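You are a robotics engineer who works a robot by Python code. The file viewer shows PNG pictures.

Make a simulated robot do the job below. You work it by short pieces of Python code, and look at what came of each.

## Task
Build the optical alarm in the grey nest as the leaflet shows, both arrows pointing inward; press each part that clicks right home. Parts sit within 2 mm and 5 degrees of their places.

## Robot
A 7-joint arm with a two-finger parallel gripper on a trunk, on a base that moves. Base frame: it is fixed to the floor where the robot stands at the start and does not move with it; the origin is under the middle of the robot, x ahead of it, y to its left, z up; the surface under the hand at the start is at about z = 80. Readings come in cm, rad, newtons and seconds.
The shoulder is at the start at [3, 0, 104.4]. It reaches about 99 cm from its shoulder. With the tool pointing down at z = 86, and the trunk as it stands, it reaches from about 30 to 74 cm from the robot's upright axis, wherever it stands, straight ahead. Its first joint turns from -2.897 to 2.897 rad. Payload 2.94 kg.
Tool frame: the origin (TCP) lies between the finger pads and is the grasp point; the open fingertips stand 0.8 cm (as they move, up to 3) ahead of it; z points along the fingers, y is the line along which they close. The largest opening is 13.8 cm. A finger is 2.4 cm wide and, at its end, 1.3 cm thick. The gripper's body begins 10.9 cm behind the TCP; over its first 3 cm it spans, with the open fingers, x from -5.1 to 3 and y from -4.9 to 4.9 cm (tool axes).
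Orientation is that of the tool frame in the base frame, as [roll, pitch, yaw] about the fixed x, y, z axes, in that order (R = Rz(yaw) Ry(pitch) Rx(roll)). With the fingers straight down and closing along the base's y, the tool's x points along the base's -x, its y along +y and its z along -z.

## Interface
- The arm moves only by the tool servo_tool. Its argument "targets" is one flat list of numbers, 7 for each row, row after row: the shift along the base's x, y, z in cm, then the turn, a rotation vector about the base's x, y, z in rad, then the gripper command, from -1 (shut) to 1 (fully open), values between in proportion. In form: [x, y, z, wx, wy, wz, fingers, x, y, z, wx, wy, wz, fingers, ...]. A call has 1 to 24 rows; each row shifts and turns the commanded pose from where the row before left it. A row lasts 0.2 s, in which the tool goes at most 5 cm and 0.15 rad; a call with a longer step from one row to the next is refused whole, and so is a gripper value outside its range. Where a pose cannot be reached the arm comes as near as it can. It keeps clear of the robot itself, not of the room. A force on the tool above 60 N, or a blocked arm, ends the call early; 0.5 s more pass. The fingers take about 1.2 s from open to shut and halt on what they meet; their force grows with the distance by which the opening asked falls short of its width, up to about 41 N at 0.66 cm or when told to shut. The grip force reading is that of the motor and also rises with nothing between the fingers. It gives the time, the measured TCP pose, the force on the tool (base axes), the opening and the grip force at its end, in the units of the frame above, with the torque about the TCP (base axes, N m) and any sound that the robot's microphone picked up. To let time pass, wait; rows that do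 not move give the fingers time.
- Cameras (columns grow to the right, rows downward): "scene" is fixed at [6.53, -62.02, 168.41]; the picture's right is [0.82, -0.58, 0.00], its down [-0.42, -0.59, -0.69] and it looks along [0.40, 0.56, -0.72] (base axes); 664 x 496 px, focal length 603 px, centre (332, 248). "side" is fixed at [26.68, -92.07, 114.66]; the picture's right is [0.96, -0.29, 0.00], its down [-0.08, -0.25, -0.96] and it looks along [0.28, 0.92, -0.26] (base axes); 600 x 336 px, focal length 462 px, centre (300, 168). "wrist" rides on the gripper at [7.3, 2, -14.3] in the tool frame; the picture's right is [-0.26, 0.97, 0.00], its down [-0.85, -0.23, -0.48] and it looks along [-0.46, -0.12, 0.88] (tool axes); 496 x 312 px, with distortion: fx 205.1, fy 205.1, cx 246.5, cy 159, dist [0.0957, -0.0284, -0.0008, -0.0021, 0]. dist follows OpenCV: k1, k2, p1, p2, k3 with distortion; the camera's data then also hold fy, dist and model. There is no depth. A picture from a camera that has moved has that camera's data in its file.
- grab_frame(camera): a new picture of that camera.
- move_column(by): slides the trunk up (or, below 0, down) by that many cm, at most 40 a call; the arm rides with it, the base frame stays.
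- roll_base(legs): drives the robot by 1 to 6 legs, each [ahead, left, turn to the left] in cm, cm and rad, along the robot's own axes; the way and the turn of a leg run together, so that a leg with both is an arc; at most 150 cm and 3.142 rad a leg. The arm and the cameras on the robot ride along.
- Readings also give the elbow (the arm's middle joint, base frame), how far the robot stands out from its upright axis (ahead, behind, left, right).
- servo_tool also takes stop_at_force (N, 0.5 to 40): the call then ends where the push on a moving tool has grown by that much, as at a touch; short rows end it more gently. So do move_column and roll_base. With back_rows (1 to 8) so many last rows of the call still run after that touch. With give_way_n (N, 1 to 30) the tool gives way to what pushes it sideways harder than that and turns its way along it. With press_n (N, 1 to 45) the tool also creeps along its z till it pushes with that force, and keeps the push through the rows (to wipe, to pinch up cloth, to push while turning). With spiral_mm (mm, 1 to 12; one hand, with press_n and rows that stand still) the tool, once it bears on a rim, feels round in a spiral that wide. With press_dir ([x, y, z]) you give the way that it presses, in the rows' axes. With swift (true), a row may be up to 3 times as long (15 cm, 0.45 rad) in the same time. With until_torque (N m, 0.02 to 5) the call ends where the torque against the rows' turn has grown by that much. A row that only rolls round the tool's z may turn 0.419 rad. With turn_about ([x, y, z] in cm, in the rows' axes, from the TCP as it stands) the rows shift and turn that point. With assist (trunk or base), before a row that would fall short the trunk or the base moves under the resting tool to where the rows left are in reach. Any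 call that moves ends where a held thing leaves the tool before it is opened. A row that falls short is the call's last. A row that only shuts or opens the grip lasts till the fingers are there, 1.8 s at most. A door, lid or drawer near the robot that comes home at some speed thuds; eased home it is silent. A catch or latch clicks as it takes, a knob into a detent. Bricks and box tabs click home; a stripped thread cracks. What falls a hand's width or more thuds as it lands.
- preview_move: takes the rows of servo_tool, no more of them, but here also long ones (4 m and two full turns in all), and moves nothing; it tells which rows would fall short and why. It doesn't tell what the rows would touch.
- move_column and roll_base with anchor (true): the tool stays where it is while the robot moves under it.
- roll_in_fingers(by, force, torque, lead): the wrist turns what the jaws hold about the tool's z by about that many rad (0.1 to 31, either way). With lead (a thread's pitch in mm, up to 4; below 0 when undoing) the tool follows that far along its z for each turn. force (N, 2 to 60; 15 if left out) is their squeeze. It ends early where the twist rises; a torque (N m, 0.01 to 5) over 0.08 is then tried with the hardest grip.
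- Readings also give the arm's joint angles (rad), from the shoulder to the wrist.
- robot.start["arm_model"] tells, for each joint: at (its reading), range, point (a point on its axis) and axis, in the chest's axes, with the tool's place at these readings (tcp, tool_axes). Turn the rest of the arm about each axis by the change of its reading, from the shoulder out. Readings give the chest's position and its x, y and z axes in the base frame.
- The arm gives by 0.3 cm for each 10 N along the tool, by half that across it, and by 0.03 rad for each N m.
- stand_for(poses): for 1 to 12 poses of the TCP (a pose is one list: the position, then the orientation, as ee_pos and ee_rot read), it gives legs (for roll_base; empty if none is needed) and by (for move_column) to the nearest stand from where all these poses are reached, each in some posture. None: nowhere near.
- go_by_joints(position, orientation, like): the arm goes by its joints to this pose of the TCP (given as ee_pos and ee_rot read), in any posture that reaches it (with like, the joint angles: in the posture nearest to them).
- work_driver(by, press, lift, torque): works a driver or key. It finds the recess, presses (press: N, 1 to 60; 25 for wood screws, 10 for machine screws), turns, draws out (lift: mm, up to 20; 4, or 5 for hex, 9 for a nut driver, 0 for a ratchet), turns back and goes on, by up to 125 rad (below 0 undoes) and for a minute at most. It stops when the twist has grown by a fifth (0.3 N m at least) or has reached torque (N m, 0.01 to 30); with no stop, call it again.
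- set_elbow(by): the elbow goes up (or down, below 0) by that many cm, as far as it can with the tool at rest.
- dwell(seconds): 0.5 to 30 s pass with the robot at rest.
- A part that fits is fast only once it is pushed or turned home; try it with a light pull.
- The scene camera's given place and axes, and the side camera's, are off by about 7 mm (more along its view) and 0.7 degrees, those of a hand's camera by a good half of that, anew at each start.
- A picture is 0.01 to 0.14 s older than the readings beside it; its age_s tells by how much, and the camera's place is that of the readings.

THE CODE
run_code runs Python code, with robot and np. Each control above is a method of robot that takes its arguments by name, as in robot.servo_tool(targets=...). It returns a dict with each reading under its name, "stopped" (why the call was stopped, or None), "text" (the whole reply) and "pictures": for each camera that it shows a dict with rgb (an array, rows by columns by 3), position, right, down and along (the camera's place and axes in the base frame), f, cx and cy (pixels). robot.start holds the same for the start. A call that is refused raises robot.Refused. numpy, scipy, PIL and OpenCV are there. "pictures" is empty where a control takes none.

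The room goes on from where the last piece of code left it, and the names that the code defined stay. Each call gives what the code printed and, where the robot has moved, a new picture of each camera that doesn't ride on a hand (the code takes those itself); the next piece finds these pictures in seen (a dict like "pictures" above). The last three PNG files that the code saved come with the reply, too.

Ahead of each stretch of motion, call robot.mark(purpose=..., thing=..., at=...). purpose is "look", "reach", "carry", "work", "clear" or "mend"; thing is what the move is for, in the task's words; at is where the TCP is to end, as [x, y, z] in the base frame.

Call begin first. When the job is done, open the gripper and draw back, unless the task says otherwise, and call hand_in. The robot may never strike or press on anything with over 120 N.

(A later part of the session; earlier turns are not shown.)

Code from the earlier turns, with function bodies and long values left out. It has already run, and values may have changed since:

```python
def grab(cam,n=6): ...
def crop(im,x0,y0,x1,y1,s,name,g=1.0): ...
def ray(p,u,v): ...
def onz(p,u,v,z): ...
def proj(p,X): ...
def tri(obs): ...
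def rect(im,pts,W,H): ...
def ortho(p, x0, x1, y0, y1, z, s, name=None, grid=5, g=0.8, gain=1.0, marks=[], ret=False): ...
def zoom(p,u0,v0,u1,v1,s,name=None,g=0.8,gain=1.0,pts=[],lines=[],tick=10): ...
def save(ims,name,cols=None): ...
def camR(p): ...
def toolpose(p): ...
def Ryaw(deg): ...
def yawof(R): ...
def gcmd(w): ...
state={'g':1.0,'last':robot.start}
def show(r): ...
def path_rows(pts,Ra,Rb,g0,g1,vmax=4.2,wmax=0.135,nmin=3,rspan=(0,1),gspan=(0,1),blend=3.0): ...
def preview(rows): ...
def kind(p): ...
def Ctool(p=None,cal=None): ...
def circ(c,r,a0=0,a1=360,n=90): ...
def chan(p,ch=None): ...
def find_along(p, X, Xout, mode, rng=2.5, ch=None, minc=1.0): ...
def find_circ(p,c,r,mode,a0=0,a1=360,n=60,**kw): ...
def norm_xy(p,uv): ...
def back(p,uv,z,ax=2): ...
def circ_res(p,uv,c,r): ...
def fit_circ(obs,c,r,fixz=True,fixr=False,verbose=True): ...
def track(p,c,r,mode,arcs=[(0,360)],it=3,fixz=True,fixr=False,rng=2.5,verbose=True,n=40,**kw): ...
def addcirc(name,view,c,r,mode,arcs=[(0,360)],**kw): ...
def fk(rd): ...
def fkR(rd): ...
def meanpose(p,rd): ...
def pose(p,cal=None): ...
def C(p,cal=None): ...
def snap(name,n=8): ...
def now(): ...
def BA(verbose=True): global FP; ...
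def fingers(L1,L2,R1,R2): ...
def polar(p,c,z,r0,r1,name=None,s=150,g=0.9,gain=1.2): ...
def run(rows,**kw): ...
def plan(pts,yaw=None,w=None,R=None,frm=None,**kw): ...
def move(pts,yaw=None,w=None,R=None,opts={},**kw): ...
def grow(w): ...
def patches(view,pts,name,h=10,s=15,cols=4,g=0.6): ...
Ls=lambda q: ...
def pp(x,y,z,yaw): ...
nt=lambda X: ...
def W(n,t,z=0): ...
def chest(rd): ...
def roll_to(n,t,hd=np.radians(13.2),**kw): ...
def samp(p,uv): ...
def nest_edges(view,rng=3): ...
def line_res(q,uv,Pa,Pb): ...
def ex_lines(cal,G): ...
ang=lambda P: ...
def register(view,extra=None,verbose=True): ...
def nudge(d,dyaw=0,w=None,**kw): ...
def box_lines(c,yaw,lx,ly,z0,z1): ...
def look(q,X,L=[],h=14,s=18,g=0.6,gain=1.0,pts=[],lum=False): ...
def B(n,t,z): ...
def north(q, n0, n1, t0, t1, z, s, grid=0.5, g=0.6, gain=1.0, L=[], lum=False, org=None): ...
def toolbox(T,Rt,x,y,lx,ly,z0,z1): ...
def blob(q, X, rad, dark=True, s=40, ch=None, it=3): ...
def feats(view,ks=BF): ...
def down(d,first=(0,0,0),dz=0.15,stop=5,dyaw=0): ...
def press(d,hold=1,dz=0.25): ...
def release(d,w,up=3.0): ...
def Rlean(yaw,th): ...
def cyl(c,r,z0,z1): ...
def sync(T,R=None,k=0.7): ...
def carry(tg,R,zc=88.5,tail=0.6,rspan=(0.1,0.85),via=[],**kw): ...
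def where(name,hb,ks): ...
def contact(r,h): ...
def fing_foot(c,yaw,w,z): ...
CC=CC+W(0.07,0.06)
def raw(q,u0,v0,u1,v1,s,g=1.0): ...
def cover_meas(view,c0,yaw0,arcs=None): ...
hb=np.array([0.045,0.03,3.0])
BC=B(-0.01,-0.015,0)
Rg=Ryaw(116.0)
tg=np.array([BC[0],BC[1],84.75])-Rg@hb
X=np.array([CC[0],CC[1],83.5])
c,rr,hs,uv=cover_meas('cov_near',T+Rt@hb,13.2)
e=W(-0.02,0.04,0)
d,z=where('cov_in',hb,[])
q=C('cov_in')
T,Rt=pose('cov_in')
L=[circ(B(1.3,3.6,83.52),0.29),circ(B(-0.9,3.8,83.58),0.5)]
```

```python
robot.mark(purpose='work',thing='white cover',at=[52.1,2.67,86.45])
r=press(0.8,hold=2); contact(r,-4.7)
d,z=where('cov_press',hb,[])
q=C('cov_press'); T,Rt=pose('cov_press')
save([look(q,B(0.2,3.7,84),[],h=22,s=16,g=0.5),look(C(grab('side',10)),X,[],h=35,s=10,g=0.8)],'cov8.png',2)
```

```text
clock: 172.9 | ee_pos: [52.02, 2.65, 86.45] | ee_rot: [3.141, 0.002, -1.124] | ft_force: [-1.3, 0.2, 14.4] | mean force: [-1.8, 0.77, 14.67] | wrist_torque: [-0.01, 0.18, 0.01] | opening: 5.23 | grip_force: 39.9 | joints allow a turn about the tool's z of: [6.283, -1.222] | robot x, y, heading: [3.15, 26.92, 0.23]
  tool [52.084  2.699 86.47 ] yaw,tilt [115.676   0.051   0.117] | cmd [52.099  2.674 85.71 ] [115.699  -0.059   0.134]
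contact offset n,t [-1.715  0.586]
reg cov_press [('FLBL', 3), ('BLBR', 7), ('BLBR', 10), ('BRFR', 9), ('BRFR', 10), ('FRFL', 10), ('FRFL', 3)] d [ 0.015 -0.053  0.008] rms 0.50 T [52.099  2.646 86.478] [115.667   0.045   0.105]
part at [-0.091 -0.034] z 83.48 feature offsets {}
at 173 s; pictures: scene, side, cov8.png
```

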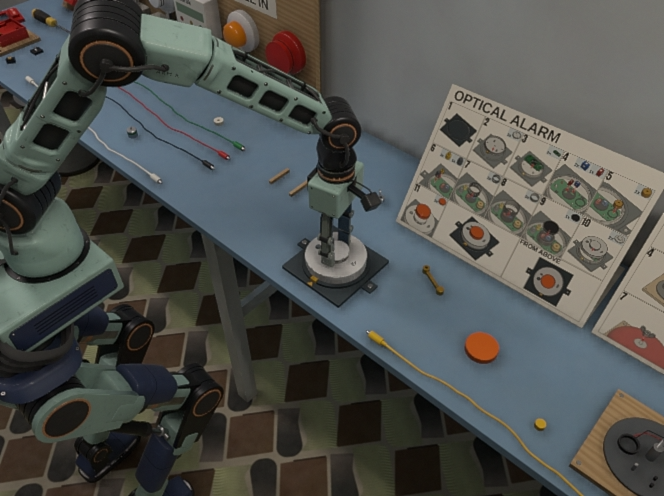

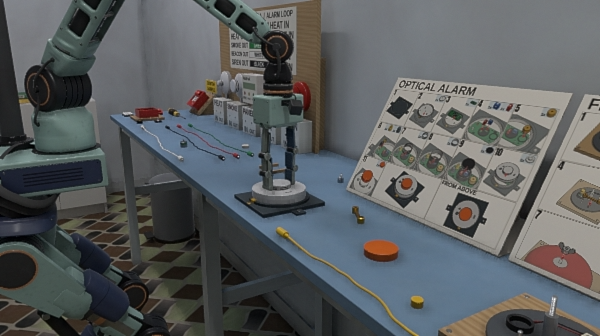

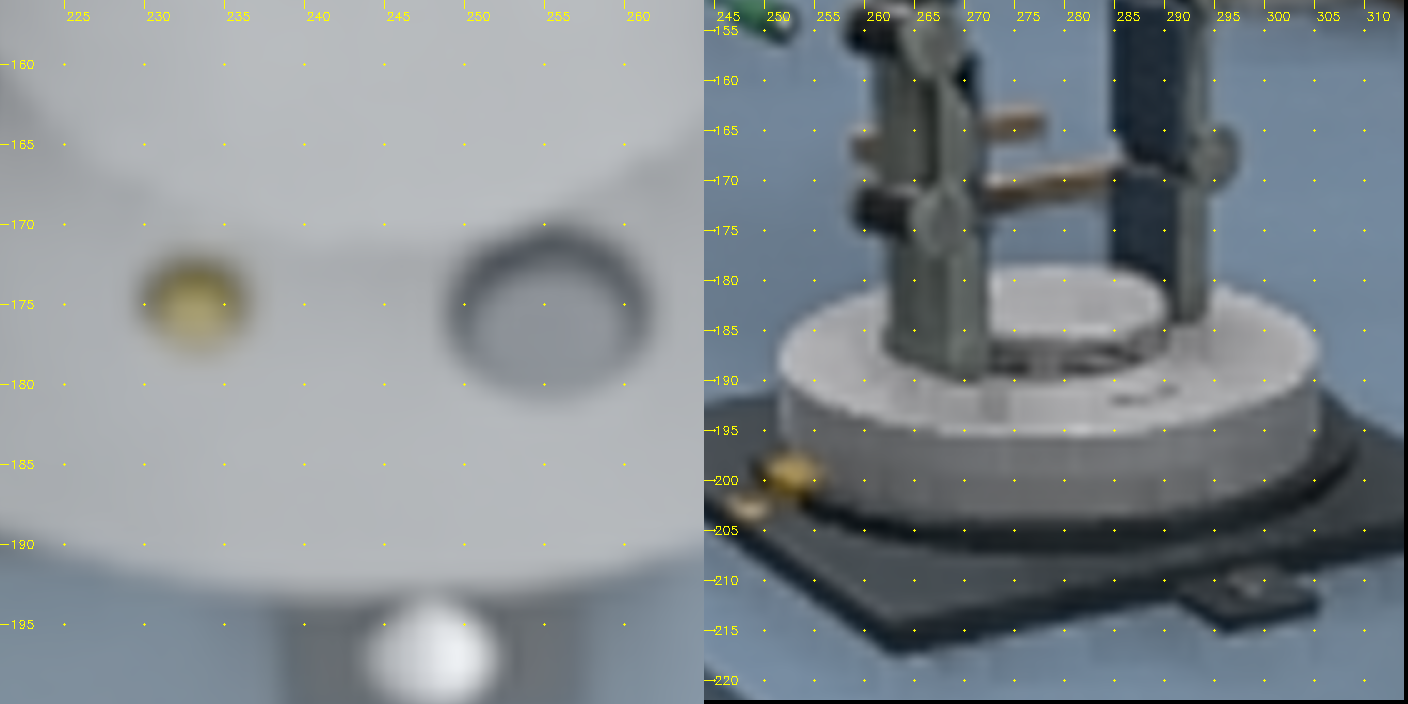

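```python
robot.mark(purpose='clear',thing='white cover',at=[52.15,2.7,89.5])
g=state['g']; go=gcmd(6.9); e=W(0.08,0.02,0)
rows=[[e[0],e[1],0.72,0,0,0,g],[0,0,0,0,0,0,go]]+[[0,0,3.1*k,0,0,0,go] for k in (0.25,0.45,0.3)]
r=run(rows)
p=snap('cov_done'); register('cov_done'); q=C('cov_done')
c,rr,uv=track(q,[CC[0],CC[1],83.5],5.95,'down',arcs=[(116-45,116+30),(116+105,116+245)],n=90); print('cover',nt(c-CC))
qs=C(grab('side',10)); qc=C(grab('scene',10))
oc=np.array([61.55,-28.2,81.2])
save([look(q,c,[circ(c,rr),circ([c[0],c[1],84.4],2.6)],h=70,s=5,g=0.9),look(qs,X,[],h=35,s=10,g=0.8),look(qc,X,[],h=35,s=10,g=0.8),look(qs,oc,cyl(oc,2.85,79.97,81.2),h=25,s=14,g=0.8),look(qc,oc,cyl(oc,2.85,79.97,81.2),h=25,s=14,g=0.8)],'cov9.png',3)
```

```text
clock: 174.8 | ee_pos: [52.19, 2.7, 89.68] | ee_rot: [-3.14, 0.001, -1.116] | ft_force: [-0.5, -0.4, 0.9] | wrist_torque: [-0.03, -0.01, -0.03] | opening: 6.9 | grip_force: 0.0 | joints allow a turn about the tool's z of: [6.283, -1.222] | robot x, y, heading: [3.15, 26.92, 0.23]
  tool [52.294  2.648 89.609] yaw,tilt [116.105  -0.029   0.109] | cmd [52.173  2.712 89.53 ] [115.699  -0.059   0.134]
reg cov_done [('FLBL', 7), ('BLBR', 4), ('BLBR', 10), ('BRFR', 9), ('BRFR', 10), ('FRFL', 10)] d [-0.107  0.065 -0.066] rms 0.38 T [52.187  2.713 89.543] [116.105  -0.035   0.094]
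  circle [52.125  2.603 83.5  ] r 5.946 n 53 rms 0.22
cover [-0.054 -0.038]
at 175 s; pictures: scene, side
```

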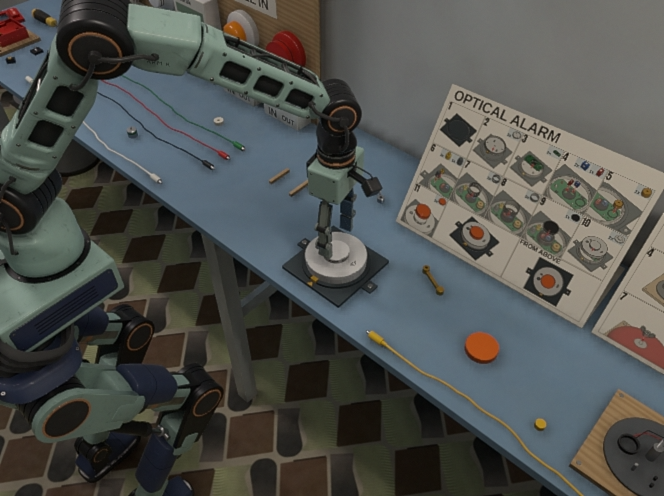

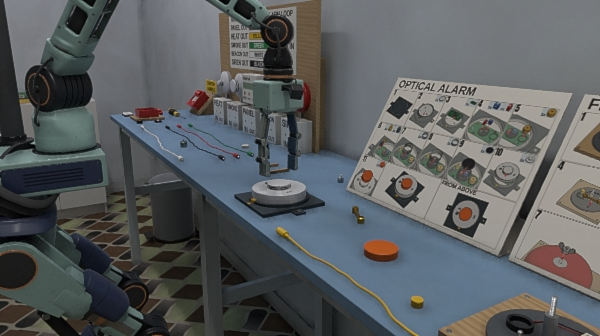

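View /workdir/runs/start0/cov9.png

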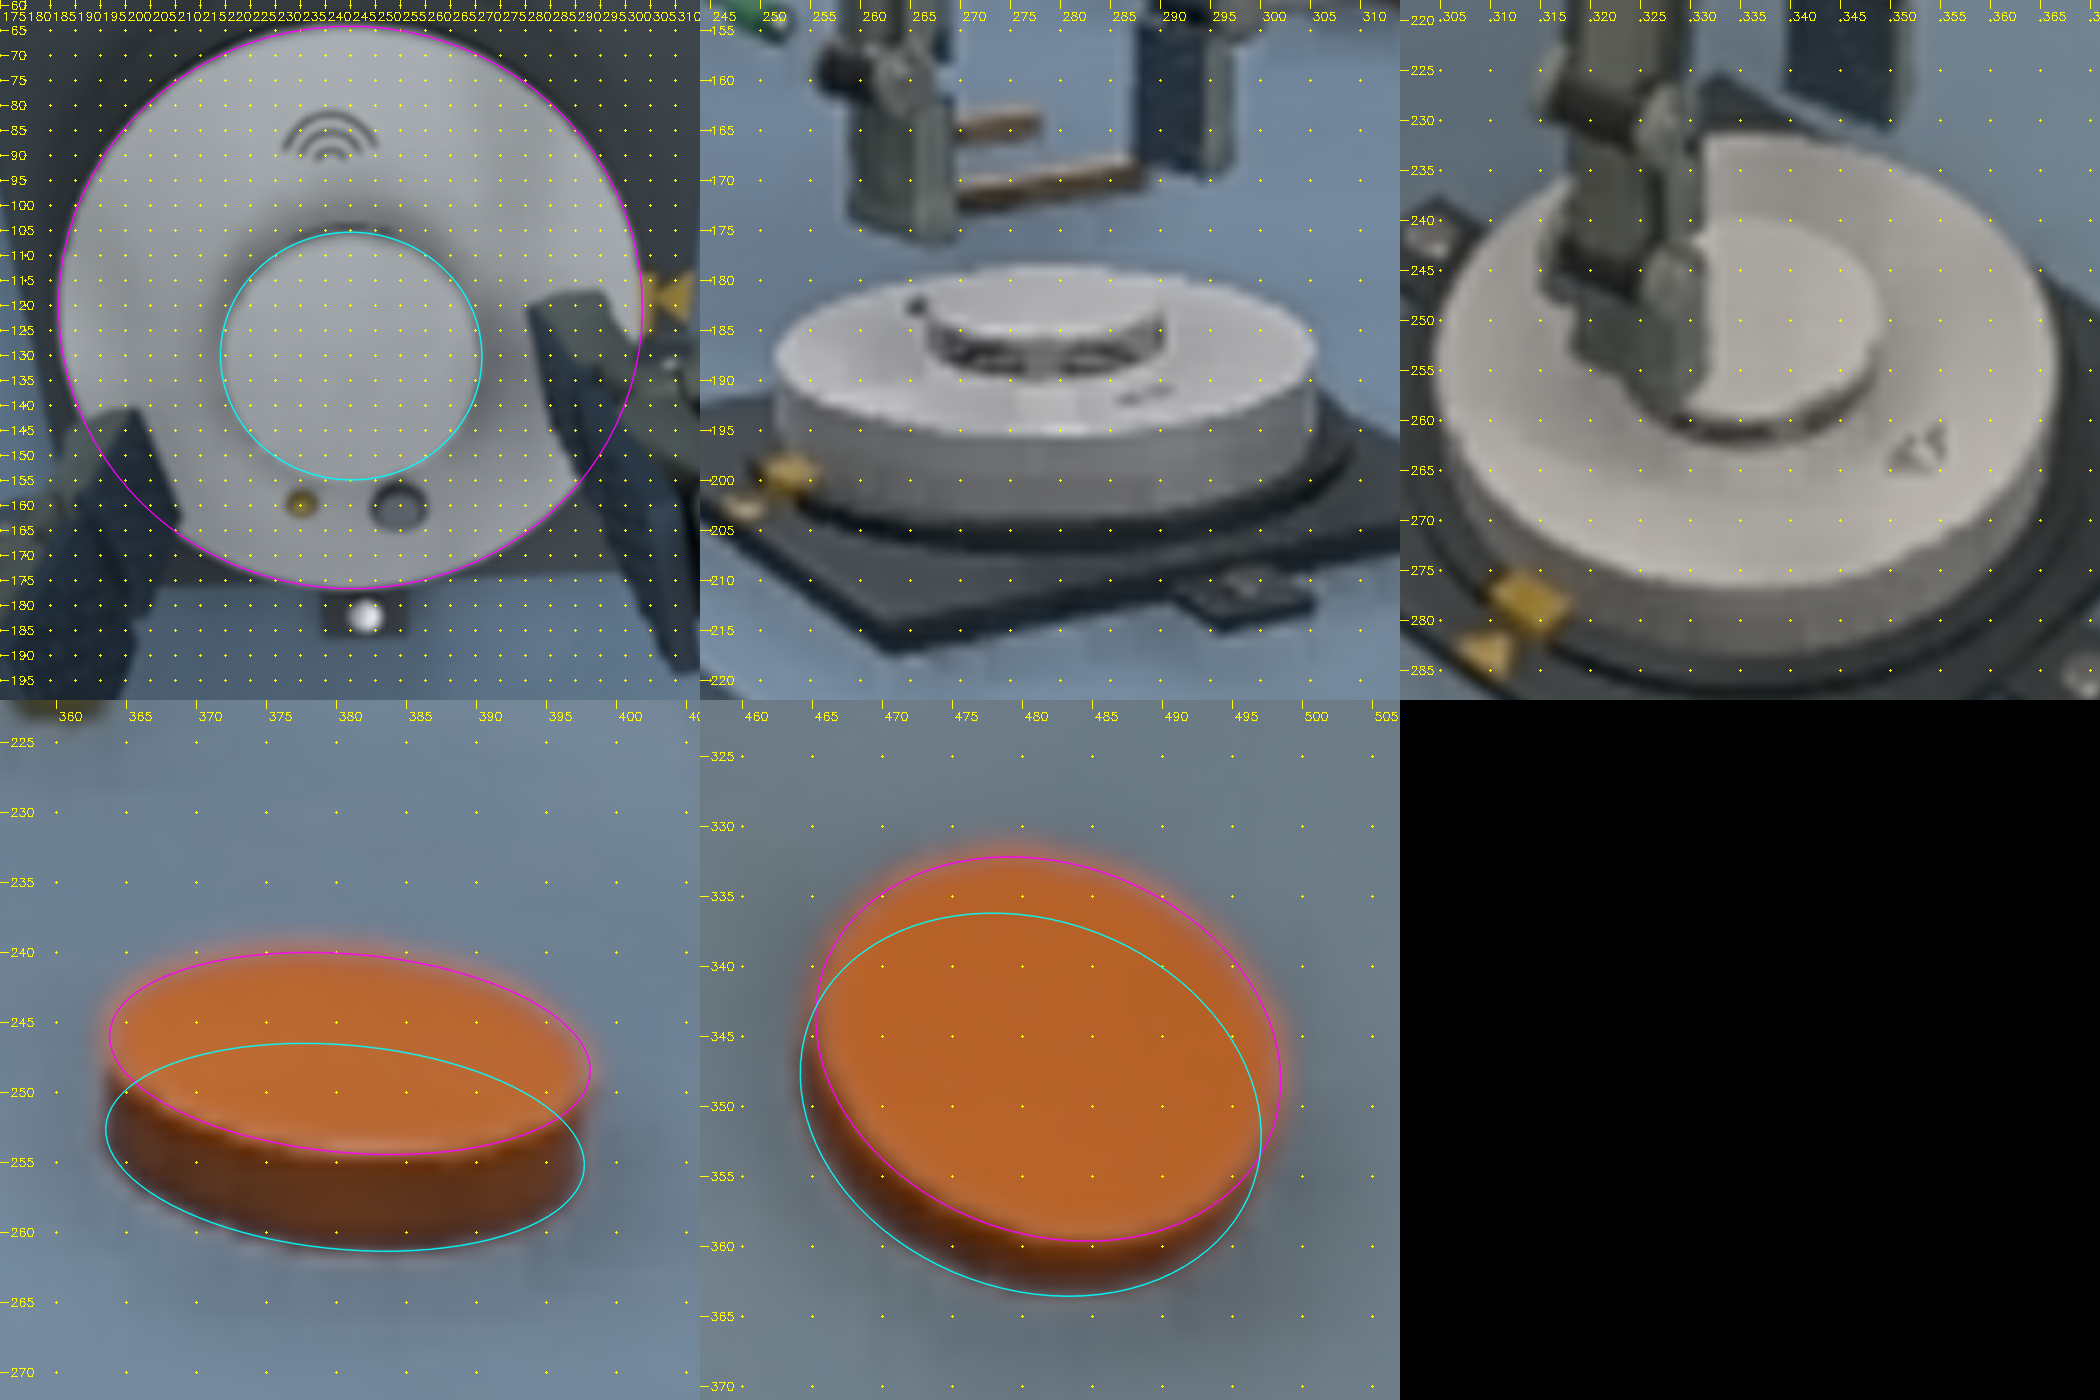

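```python
CVC=c.copy()
robot.mark(purpose='reach',thing='orange dust cap',at=[61.55,-28.2,83.25])
r=roll_to(9.5,6.0)
T,Rt=now(); sync(T,Rt,k=0.7)
rows=plan([[61.55,-28.2,87.8],[61.55,-28.2,85.5]],yaw=113,w=6.9,rspan=(0.0,0.8),blend=2.0)
preview(rows)
g=rows[-1,6]
rows=np.r_[rows,[[0,0,-0.36,0,0,0,g],[0,0,-0.24,0,0,0,g]]]
if not r['stopped']:
    r=run(rows)
    p=snap('cap_hi'); q=C('cap_hi'); print(pose('cap_hi')[0])
    save([look(q,oc,cyl(oc,2.85,79.97,81.2),h=50,s=7,g=0.9),look(q,oc,[],h=50,s=7,g=0.7,lum=True)],'cap1.png')
```

```text
clock: 177.1 | ee_pos: [56.36, -15.98, 89.68] | ee_rot: [-3.14, 0.001, -1.117] | ft_force: [0.1, 0.3, -0.4] | wrist_torque: [-0.01, 0.03, -0.04] | opening: 6.9 | grip_force: 0.0 | robot x, y, heading: [7.95, 8.67, 0.235]
  tool [ 56.454 -16.007  89.635] [116.02   -0.021   0.081] cmd [ 56.278 -15.891  89.438] [115.617  -0.064   0.122] stand [9.464 6.891] [47.6, 28.3, 28.3, 45.2] [  7.64   8.87 104.36] None
every row is in reach
clock: 179.2 | ee_pos: [61.53, -28.29, 85.03] | ee_rot: [-3.141, 0.002, -1.162] | ft_force: [-0.4, -0.6, 0.7] | wrist_torque: [-0.01, 0.03, -0.02] | opening: 6.9 | grip_force: 0.0 | joints allow a turn about the tool's z of: [6.109, -0.698] | robot x, y, heading: [7.96, 8.64, 0.235]
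  tool [ 61.594 -28.336  84.933] yaw,tilt [113.389  -0.029   0.119] | cmd [ 61.55 -28.2   84.9 ] [113.   0.  -0.]
[ 61.594 -28.336  84.933]
at 179 s; pictures: scene, side, cap1.png
```

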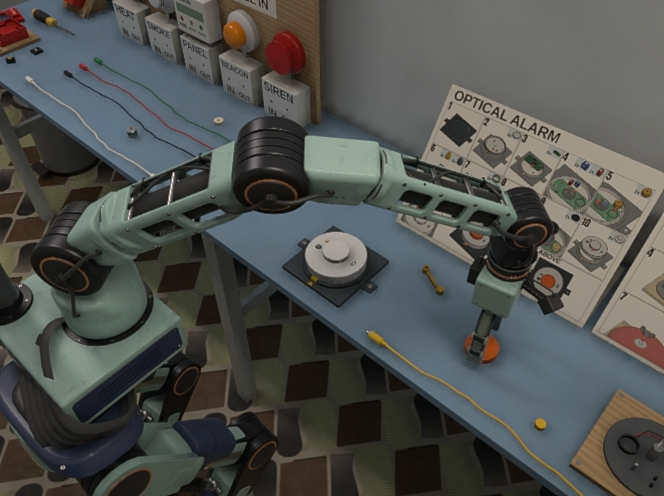

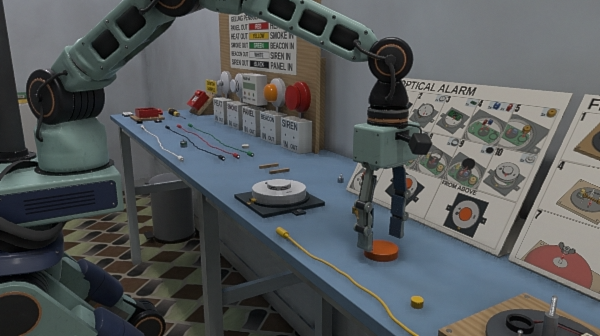

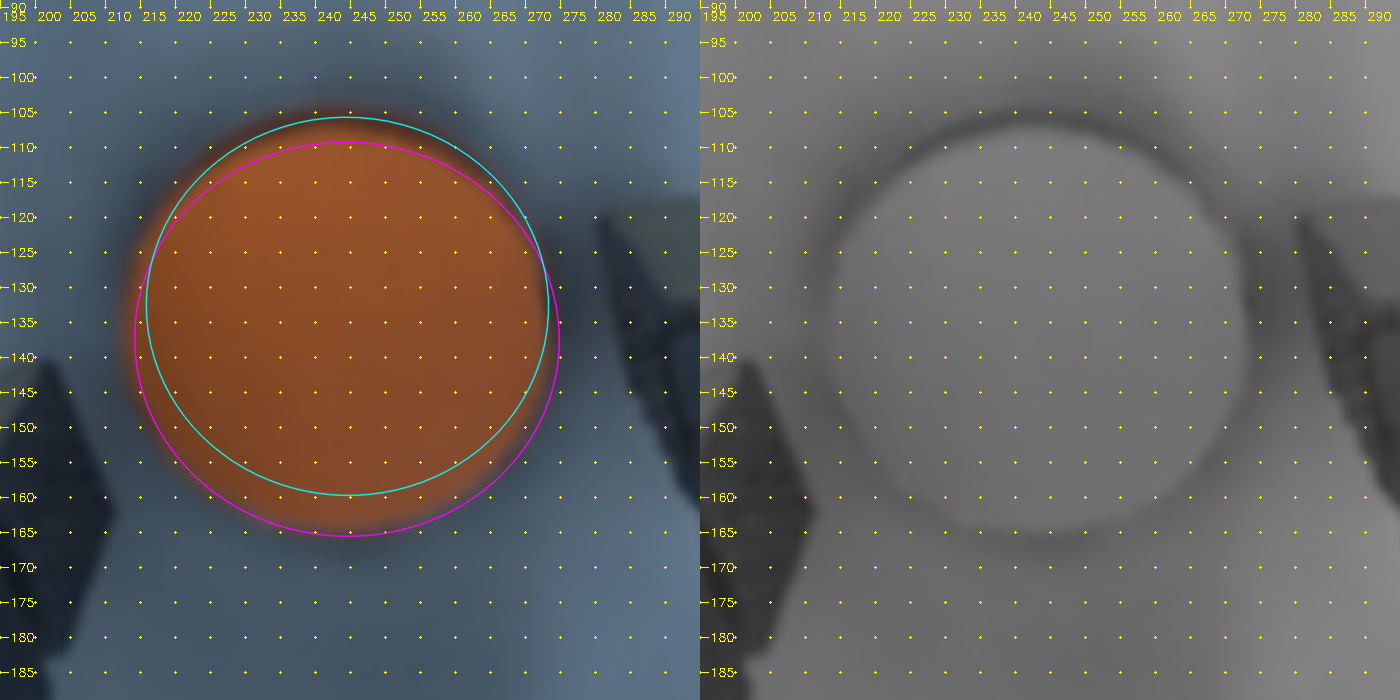

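```python
c,rr,uv=track(q,oc+[0.15,-0.1,0],2.85,'down',n=60)
T,Rt=pose('cap_hi'); dd=c-T; print(dd,Rt.T@dd)
r=run(nudge([0.8*dd[0]+0.02,0.8*dd[1]-0.06,-1.62],nmin=3))
p=snap('cap_lo'); q=C('cap_lo'); T,Rt=pose('cap_lo')
c,rr,uv=track(q,c,2.85,'down',n=60); dd=Rt.T@(c-T); print(dd)
if abs(dd[0])<0.3 and abs(dd[1])<0.3:
    r=run(grow(5.1))
    p=snap('cap_grip'); q=C('cap_grip'); T,Rt=pose('cap_grip')
    c,rr,uv=track(q,c,2.85,'down',arcs=[(113-65,113+45),(113+125,113+235)],n=90); print(Rt.T@(c-T))
save([look(q,c,cyl(c,rr,79.97,81.2),h=50,s=7,g=0.9),look(q,c,[],h=50,s=7,g=0.7,lum=True)],'cap2.png')
```

```text
circle [ 61.696 -28.303  81.2  ] r 2.847 n 58 rms 0.56
[ 0.102  0.033 -3.733] [ 0.016 -0.102  3.733]
clock: 180.2 | ee_pos: [61.54, -28.31, 83.45] | ee_rot: [-3.141, 0.002, -1.162] | ft_force: [-0.6, 0.0, -0.7] | wrist_torque: [0.0, 0.02, 0.0] | opening: 6.9 | grip_force: 0.1 | joints allow a turn about the tool's z of: [6.109, -0.698] | robot x, y, heading: [7.96, 8.64, 0.235]
  tool [ 61.675 -28.25   83.322] yaw,tilt [113.411  -0.066   0.12 ] | cmd [ 61.652 -28.233  83.28 ] [113.   0.  -0.]
  circle [ 61.714 -28.233  81.2  ] r 2.861 n 60 rms 0.43
[ 0.002 -0.038  2.122]
clock: 181.0 | ee_pos: [61.54, -28.3, 83.46] | ee_rot: [-3.141, 0.002, -1.162] | ft_force: [-0.1, 0.6, 1.3] | mean force: [-0.26, 0.14, 0.19] | wrist_torque: [0.0, 0.01, -0.05] | opening: 5.76 | grip_force: 34.6 | joints allow a turn about the tool's z of: [6.109, -0.698] | robot x, y, heading: [7.96, 8.64, 0.235]
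  tool [ 61.677 -28.241  83.331] yaw,tilt [113.412  -0.072   0.117] | cmd [ 61.652 -28.233  83.28 ] [113.   0.  -0.]
  circle [ 61.704 -28.227  81.2  ] r 2.886 n 54 rms 0.26
[ 0.001 -0.026  2.131]
at 181 s; pictures: scene, side, cap2.png
```

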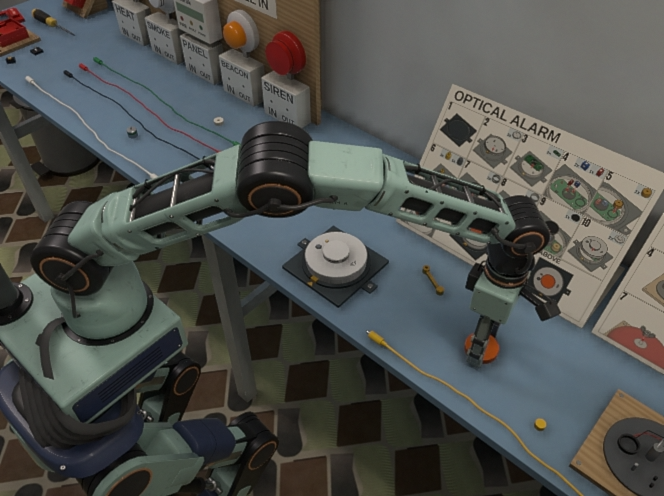

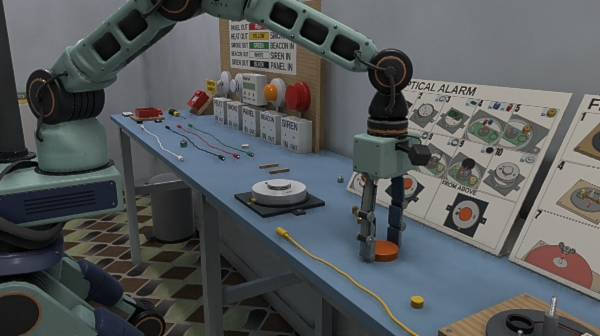

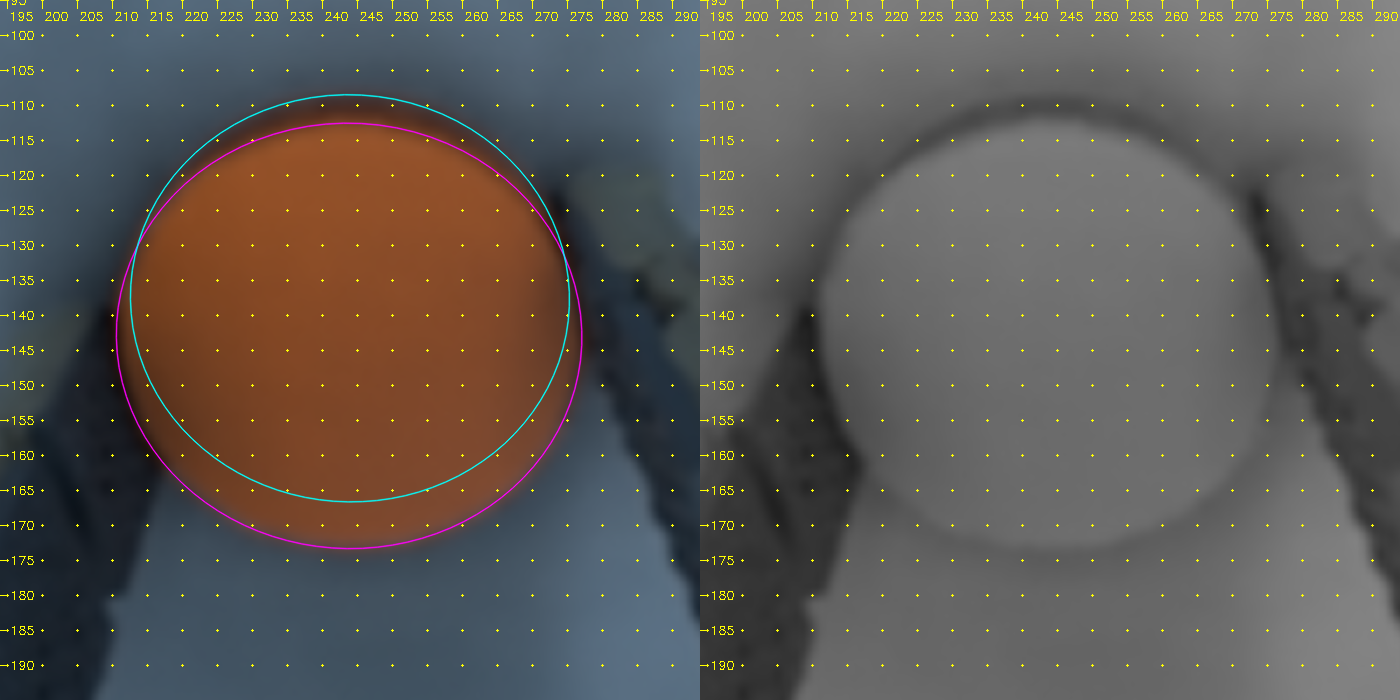

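```python
hb=np.array([0.01,0.0,3.36])
Rg=Ryaw(113); tg=np.array([CVC[0],CVC[1],85.2])-Rg@hb
robot.mark(purpose='carry',thing='orange dust cap',at=[float(tg[0]),float(tg[1]),86.9])
r=carry(tg,Rg,zc=90.3)
def capwhere(name):
    d,z=where(name,hb,[]); q=C(name); T,Rt=pose(name)
    cc,rr,uv=track(q,[CVC[0],CVC[1],83.5],5.95,'down',arcs=[(113-45,113+30),(113+105,113+245)],n=90)
    top=T+Rt@np.array([0.01,0,2.13])
    ct,rt,_=track(q,top,2.88,'up',arcs=[(113-60,113+35)],n=90,fixr=True)
    print('cover',nt(cc-CC),'cap in tool',Rt.T@(ct-T))
    e=(T+Rt@hb-cc); e[2]=0; print('cap-cover',e,nt(e))
    save([look(q,top,[circ(cc,rr),circ(top,2.88),circ(T+Rt@hb,2.88)],h=70,s=5,g=0.9),look(C(grab('side',10)),X+[0,0,1],[],h=30,s=10,g=0.8),look(C(grab('scene',10)),X+[0,0,1],[],h=30,s=10,g=0.8)],name+'.png',2)
    return e,z
e,z=capwhere('cap_over')
```

```text
every row is in reach
clock: 184.3 | ee_pos: [52.07, 2.58, 88.64] | ee_rot: [3.141, 0.001, -1.164] | ft_force: [0.1, 0.0, -0.4] | wrist_torque: [0.03, 0.06, 0.0] | opening: 5.76 | grip_force: 35.5 | joints allow a turn about the tool's z of: [6.109, -1.745] | robot x, y, heading: [7.96, 8.64, 0.235]
  tool [52.164  2.576 88.591] yaw,tilt [113.285   0.069   0.042] | cmd [52.122  2.612 88.56 ] [113.   0.  -0.]
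reg cap_over [('FLBL', 4), ('BLBR', 3), ('BLBR', 10), ('BRFR', 10), ('BRFR', 10), ('FRFL', 10), ('FRFL', 4)] d [-0.057  0.005 -0.026] rms 0.46 T [52.107  2.581 88.565] [113.325   0.061   0.029]
part at [-0.078 -0.063] z 85.21 feature offsets {}
  circle [52.118  2.596 83.5  ] r 5.954 n 53 rms 0.31
  circle [52.086  2.569 86.435] r 2.880 n 23 rms 0.10
cover [-0.062 -0.043] cap in tool [0.004 0.022 2.13 ]
cap-cover [-0.011 -0.023  0.   ] [-0.016 -0.02 ]
at 184 s; pictures: scene, side, cap_over.png
```

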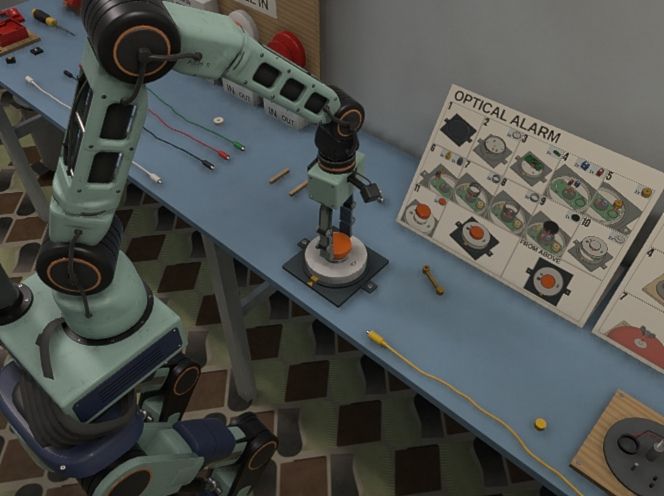

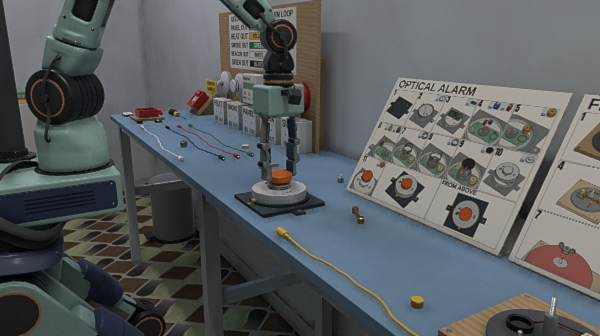

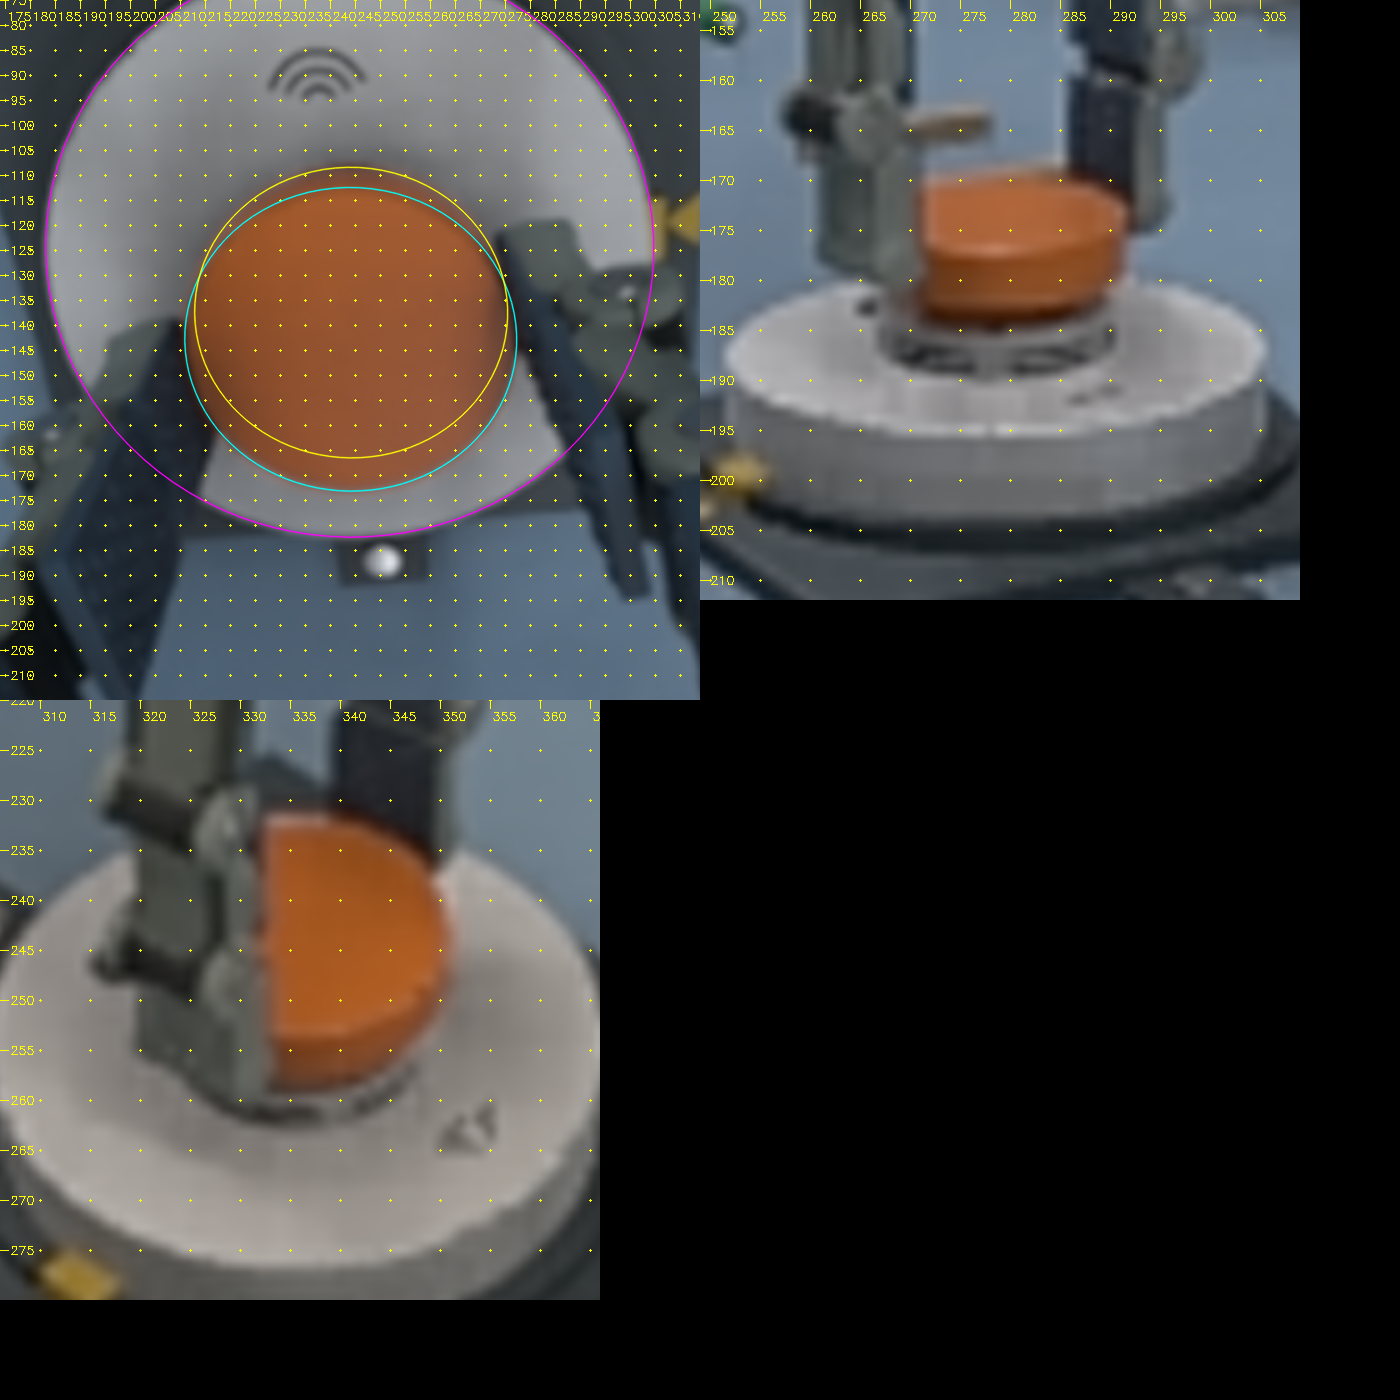

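```python
r=run(nudge([0.02,0.02,-0.55],nmin=2))
e,z=capwhere('cap_near')
if np.linalg.norm(e)<0.035: e=e*0
r=down(z-83.5+0.2,first=(-0.9*e[0],-0.9*e[1],-0.04) if np.any(e) else (0,0,0),dz=0.15,stop=5)
e,z=capwhere('cap_in')
```

```text
clock: 184.9 | ee_pos: [52.21, 2.31, 88.15] | ee_rot: [3.141, 0.001, -1.164] | ft_force: [0.3, -0.6, -0.2] | wrist_torque: [0.01, 0.0, -0.03] | opening: 5.76 | grip_force: 35.7 | joints allow a turn about the tool's z of: [6.109, -1.745] | robot x, y, heading: [7.96, 8.64, 0.235]
  tool [52.281  2.441 88.029] yaw,tilt [113.326   0.069   0.003] | cmd [52.142  2.632 88.01 ] [113.   0.  -0.]
reg cap_near [('FLBL', 4), ('BLBR', 3), ('BLBR', 10), ('BRFR', 10), ('BRFR', 10), ('FRFL', 10), ('FRFL', 4)] d [-0.054  0.095 -0.034] rms 0.36 T [52.228  2.536 87.995] [113.319   0.071   0.008]
part at [ 0.028 -0.135] z 84.64 feature offsets {}
  circle [52.136  2.596 83.5  ] r 5.948 n 53 rms 0.31
  circle [52.188  2.53  85.865] r 2.880 n 19 rms 0.38
cover [-0.045 -0.047] cap in tool [-0.009  0.037  2.13 ]
cap-cover [ 0.092 -0.069  0.   ] [ 0.073 -0.088]
clock: 187.6 | ee_pos: [52.03, 2.64, 86.93] | ee_rot: [-3.14, 0.001, -1.164] | ft_force: [0.6, 0.1, 0.8] | wrist_torque: [0.04, -0.02, 0.02] | opening: 5.76 | grip_force: 35.4 | joints allow a turn about the tool's z of: [6.109, -1.745] | robot x, y, heading: [7.96, 8.64, 0.235] | stopped in row 10: the force on the tool changed by as much as was asked; the commanded pose now lies on the row's line, as far along as the tool got
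STOPPED stopped in row 10: the force on the tool changed by as much as was asked; the commanded pose now lies on the row's line, as far along as the tool got
  tool [52.096  2.617 86.878] yaw,tilt [113.297   0.048   0.031] | cmd [52.059  2.694 86.635] [113.   0.  -0.]
reg cap_in [('FLBL', 5), ('BLBR', 2), ('BLBR', 10), ('BRFR', 10), ('BRFR', 10), ('FRFL', 10), ('FRFL', 3)] d [-0.044  0.016  0.038] rms 0.51 T [52.053  2.634 86.916] [113.314   0.032   0.01 ]
part at [-0.118 -0.   ] z 83.56 feature offsets {}
  circle [52.088  2.552 83.5  ] r 5.942 n 53 rms 0.33
  circle [52.019  2.636 84.786] r 2.880 n 14 rms 0.43
cover [-0.102 -0.078] cap in tool [-0.015  0.03   2.13 ]
cap-cover [-0.033  0.073  0.   ] [-0.016  0.078]
at 188 s; pictures: scene, side, cap_near.png, cap_in.png
```

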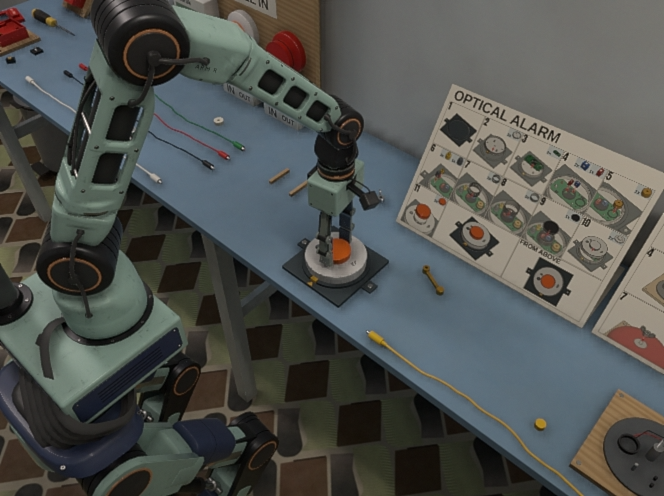

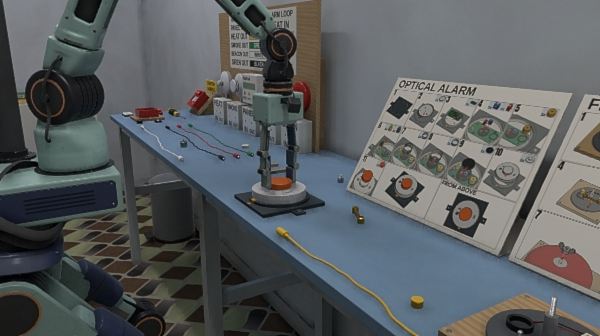

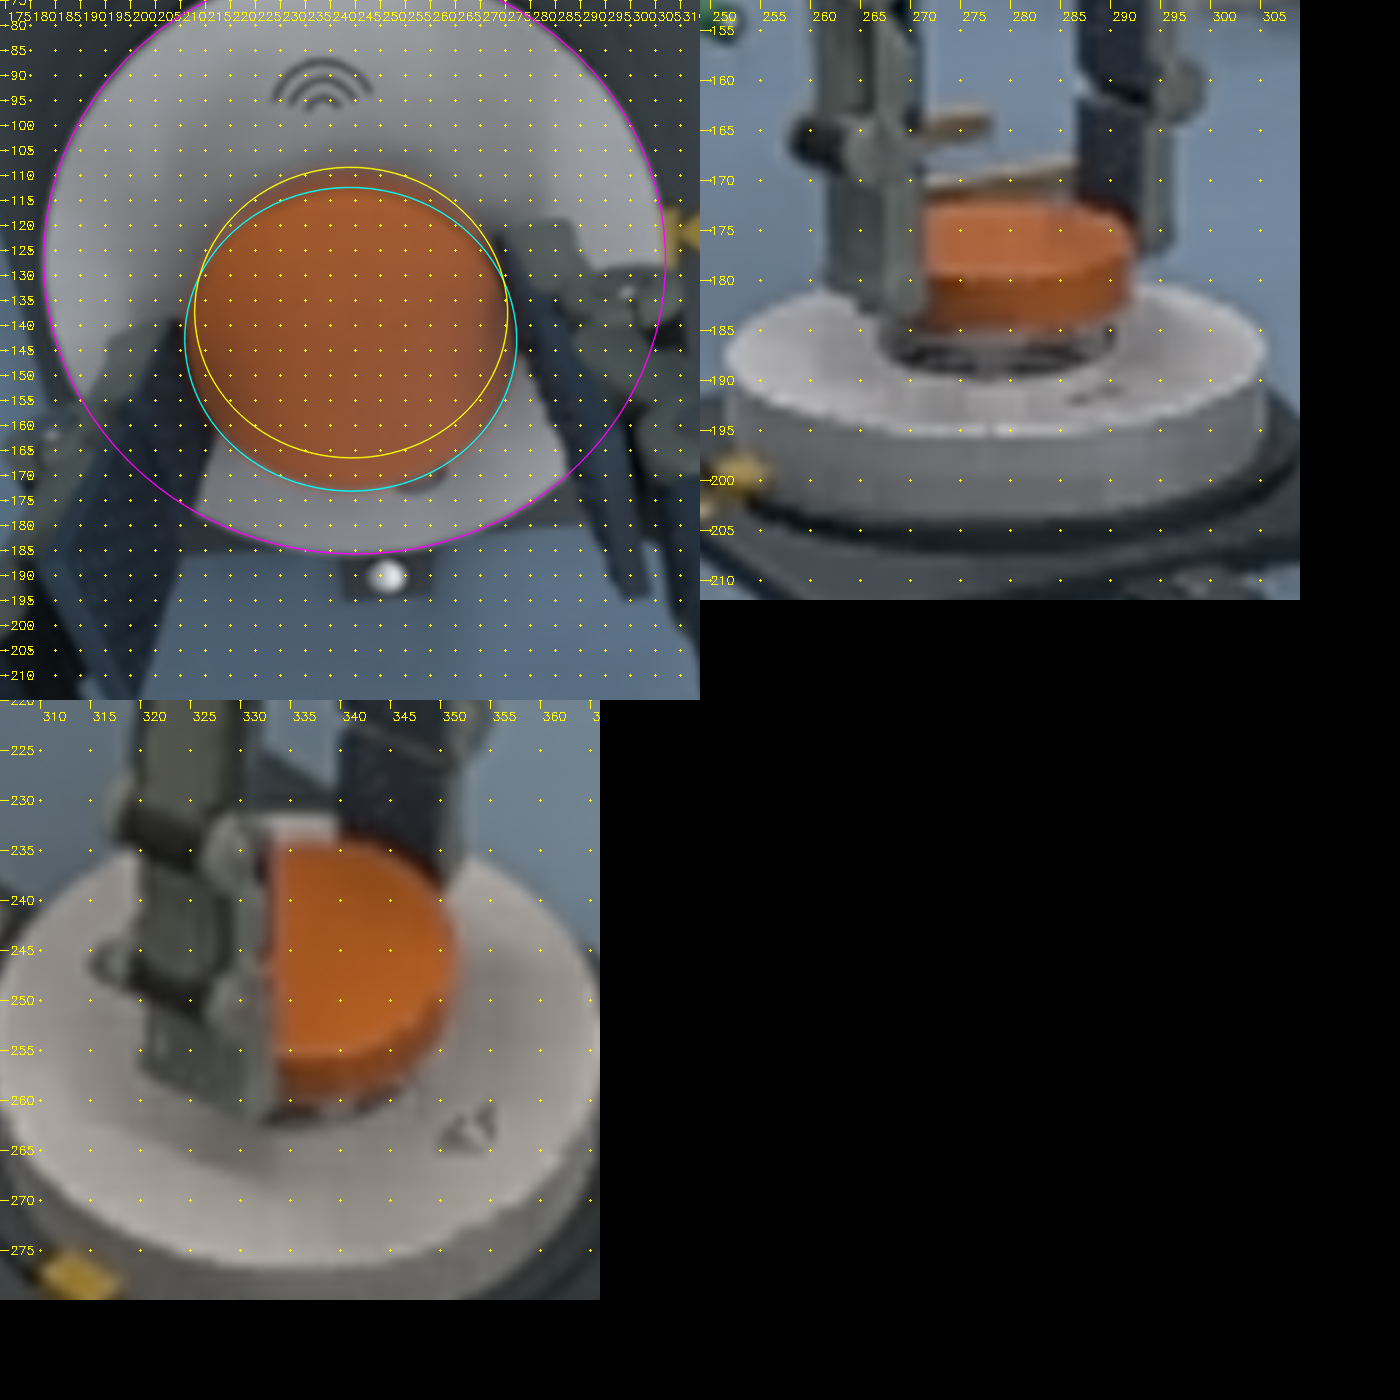

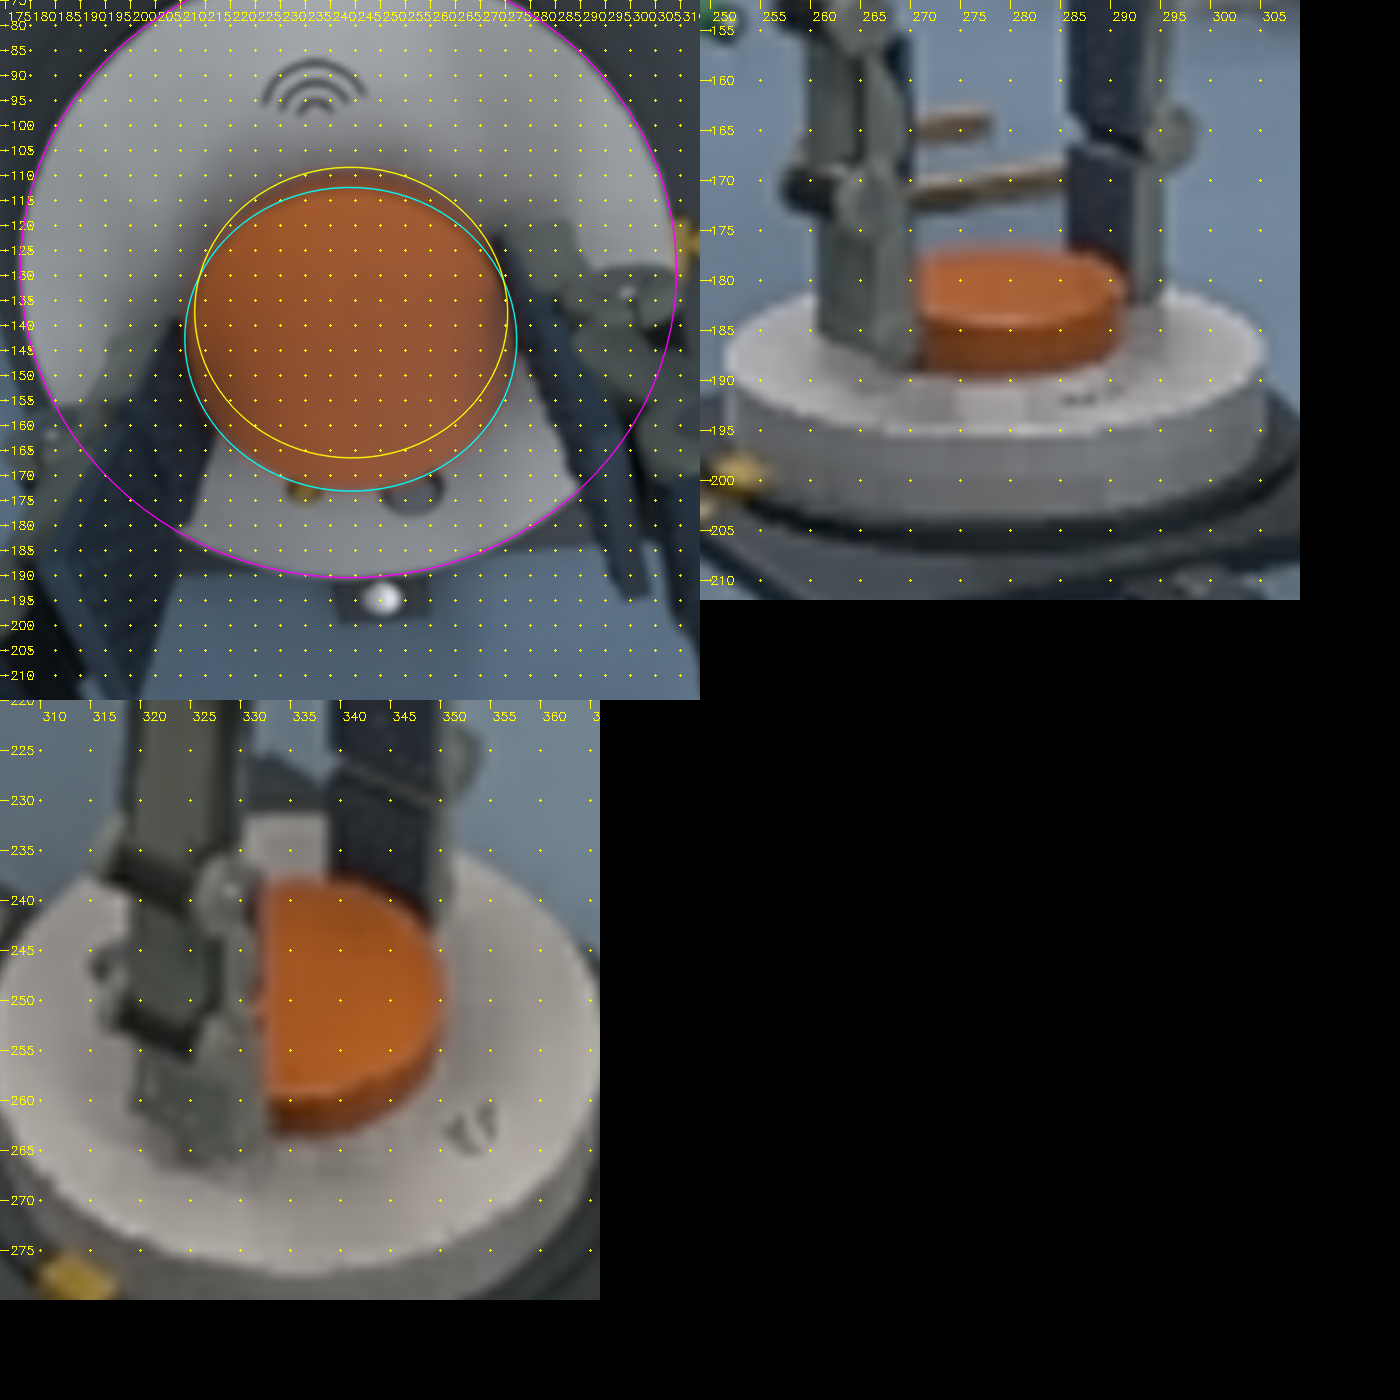

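```python
robot.mark(purpose='work',thing='orange dust cap',at=[52.12,2.58,86.8])
g=state['g']
r=run([[0.03,-0.04,-0.15,0,0,0,g]]+[[0,0,-0.25,0,0,0,g]]*3+[[0,0,0,0,0,0,g]]*2); contact(r,-3.36)
e,z=capwhere('cap_press')
```

```text
clock: 188.9 | ee_pos: [52.27, 2.54, 86.84] | ee_rot: [-3.14, 0.0, -1.164] | ft_force: [-2.1, -0.2, 17.8] | mean force: [-1.51, 0.19, 17.64] | wrist_torque: [0.03, 0.08, 0.03] | opening: 5.76 | grip_force: 35.2 | joints allow a turn about the tool's z of: [6.109, -1.745] | robot x, y, heading: [7.96, 8.64, 0.235] | heard: snap
  tool [52.22   2.564 86.785] yaw,tilt [113.311  -0.057   0.054] | cmd [52.126  2.577 85.978] [113.297   0.048   0.031]
contact offset n,t [-0.674  0.37 ]
reg cap_press [('FLBL', 4), ('BLBR', 2), ('BLBR', 10), ('BRFR', 9), ('BRFR', 10), ('FRFL', 10), ('FRFL', 3)] d [-0.136  0.092 -0.001] rms 0.48 T [52.084  2.656 86.784] [113.33   -0.062   0.051]
part at [-0.076  0.016] z 83.42 feature offsets {}
  circle [52.092  2.549 83.5  ] r 5.938 n 53 rms 0.34
  circle [52.066  2.651 84.654] r 2.880 n 13 rms 0.17
cover [-0.099 -0.083] cap in tool [-0.001  0.021  2.13 ]
cap-cover [-0.     0.101  0.   ] [0.023 0.098]
at 189 s; pictures: scene, side, cap_press.png
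```

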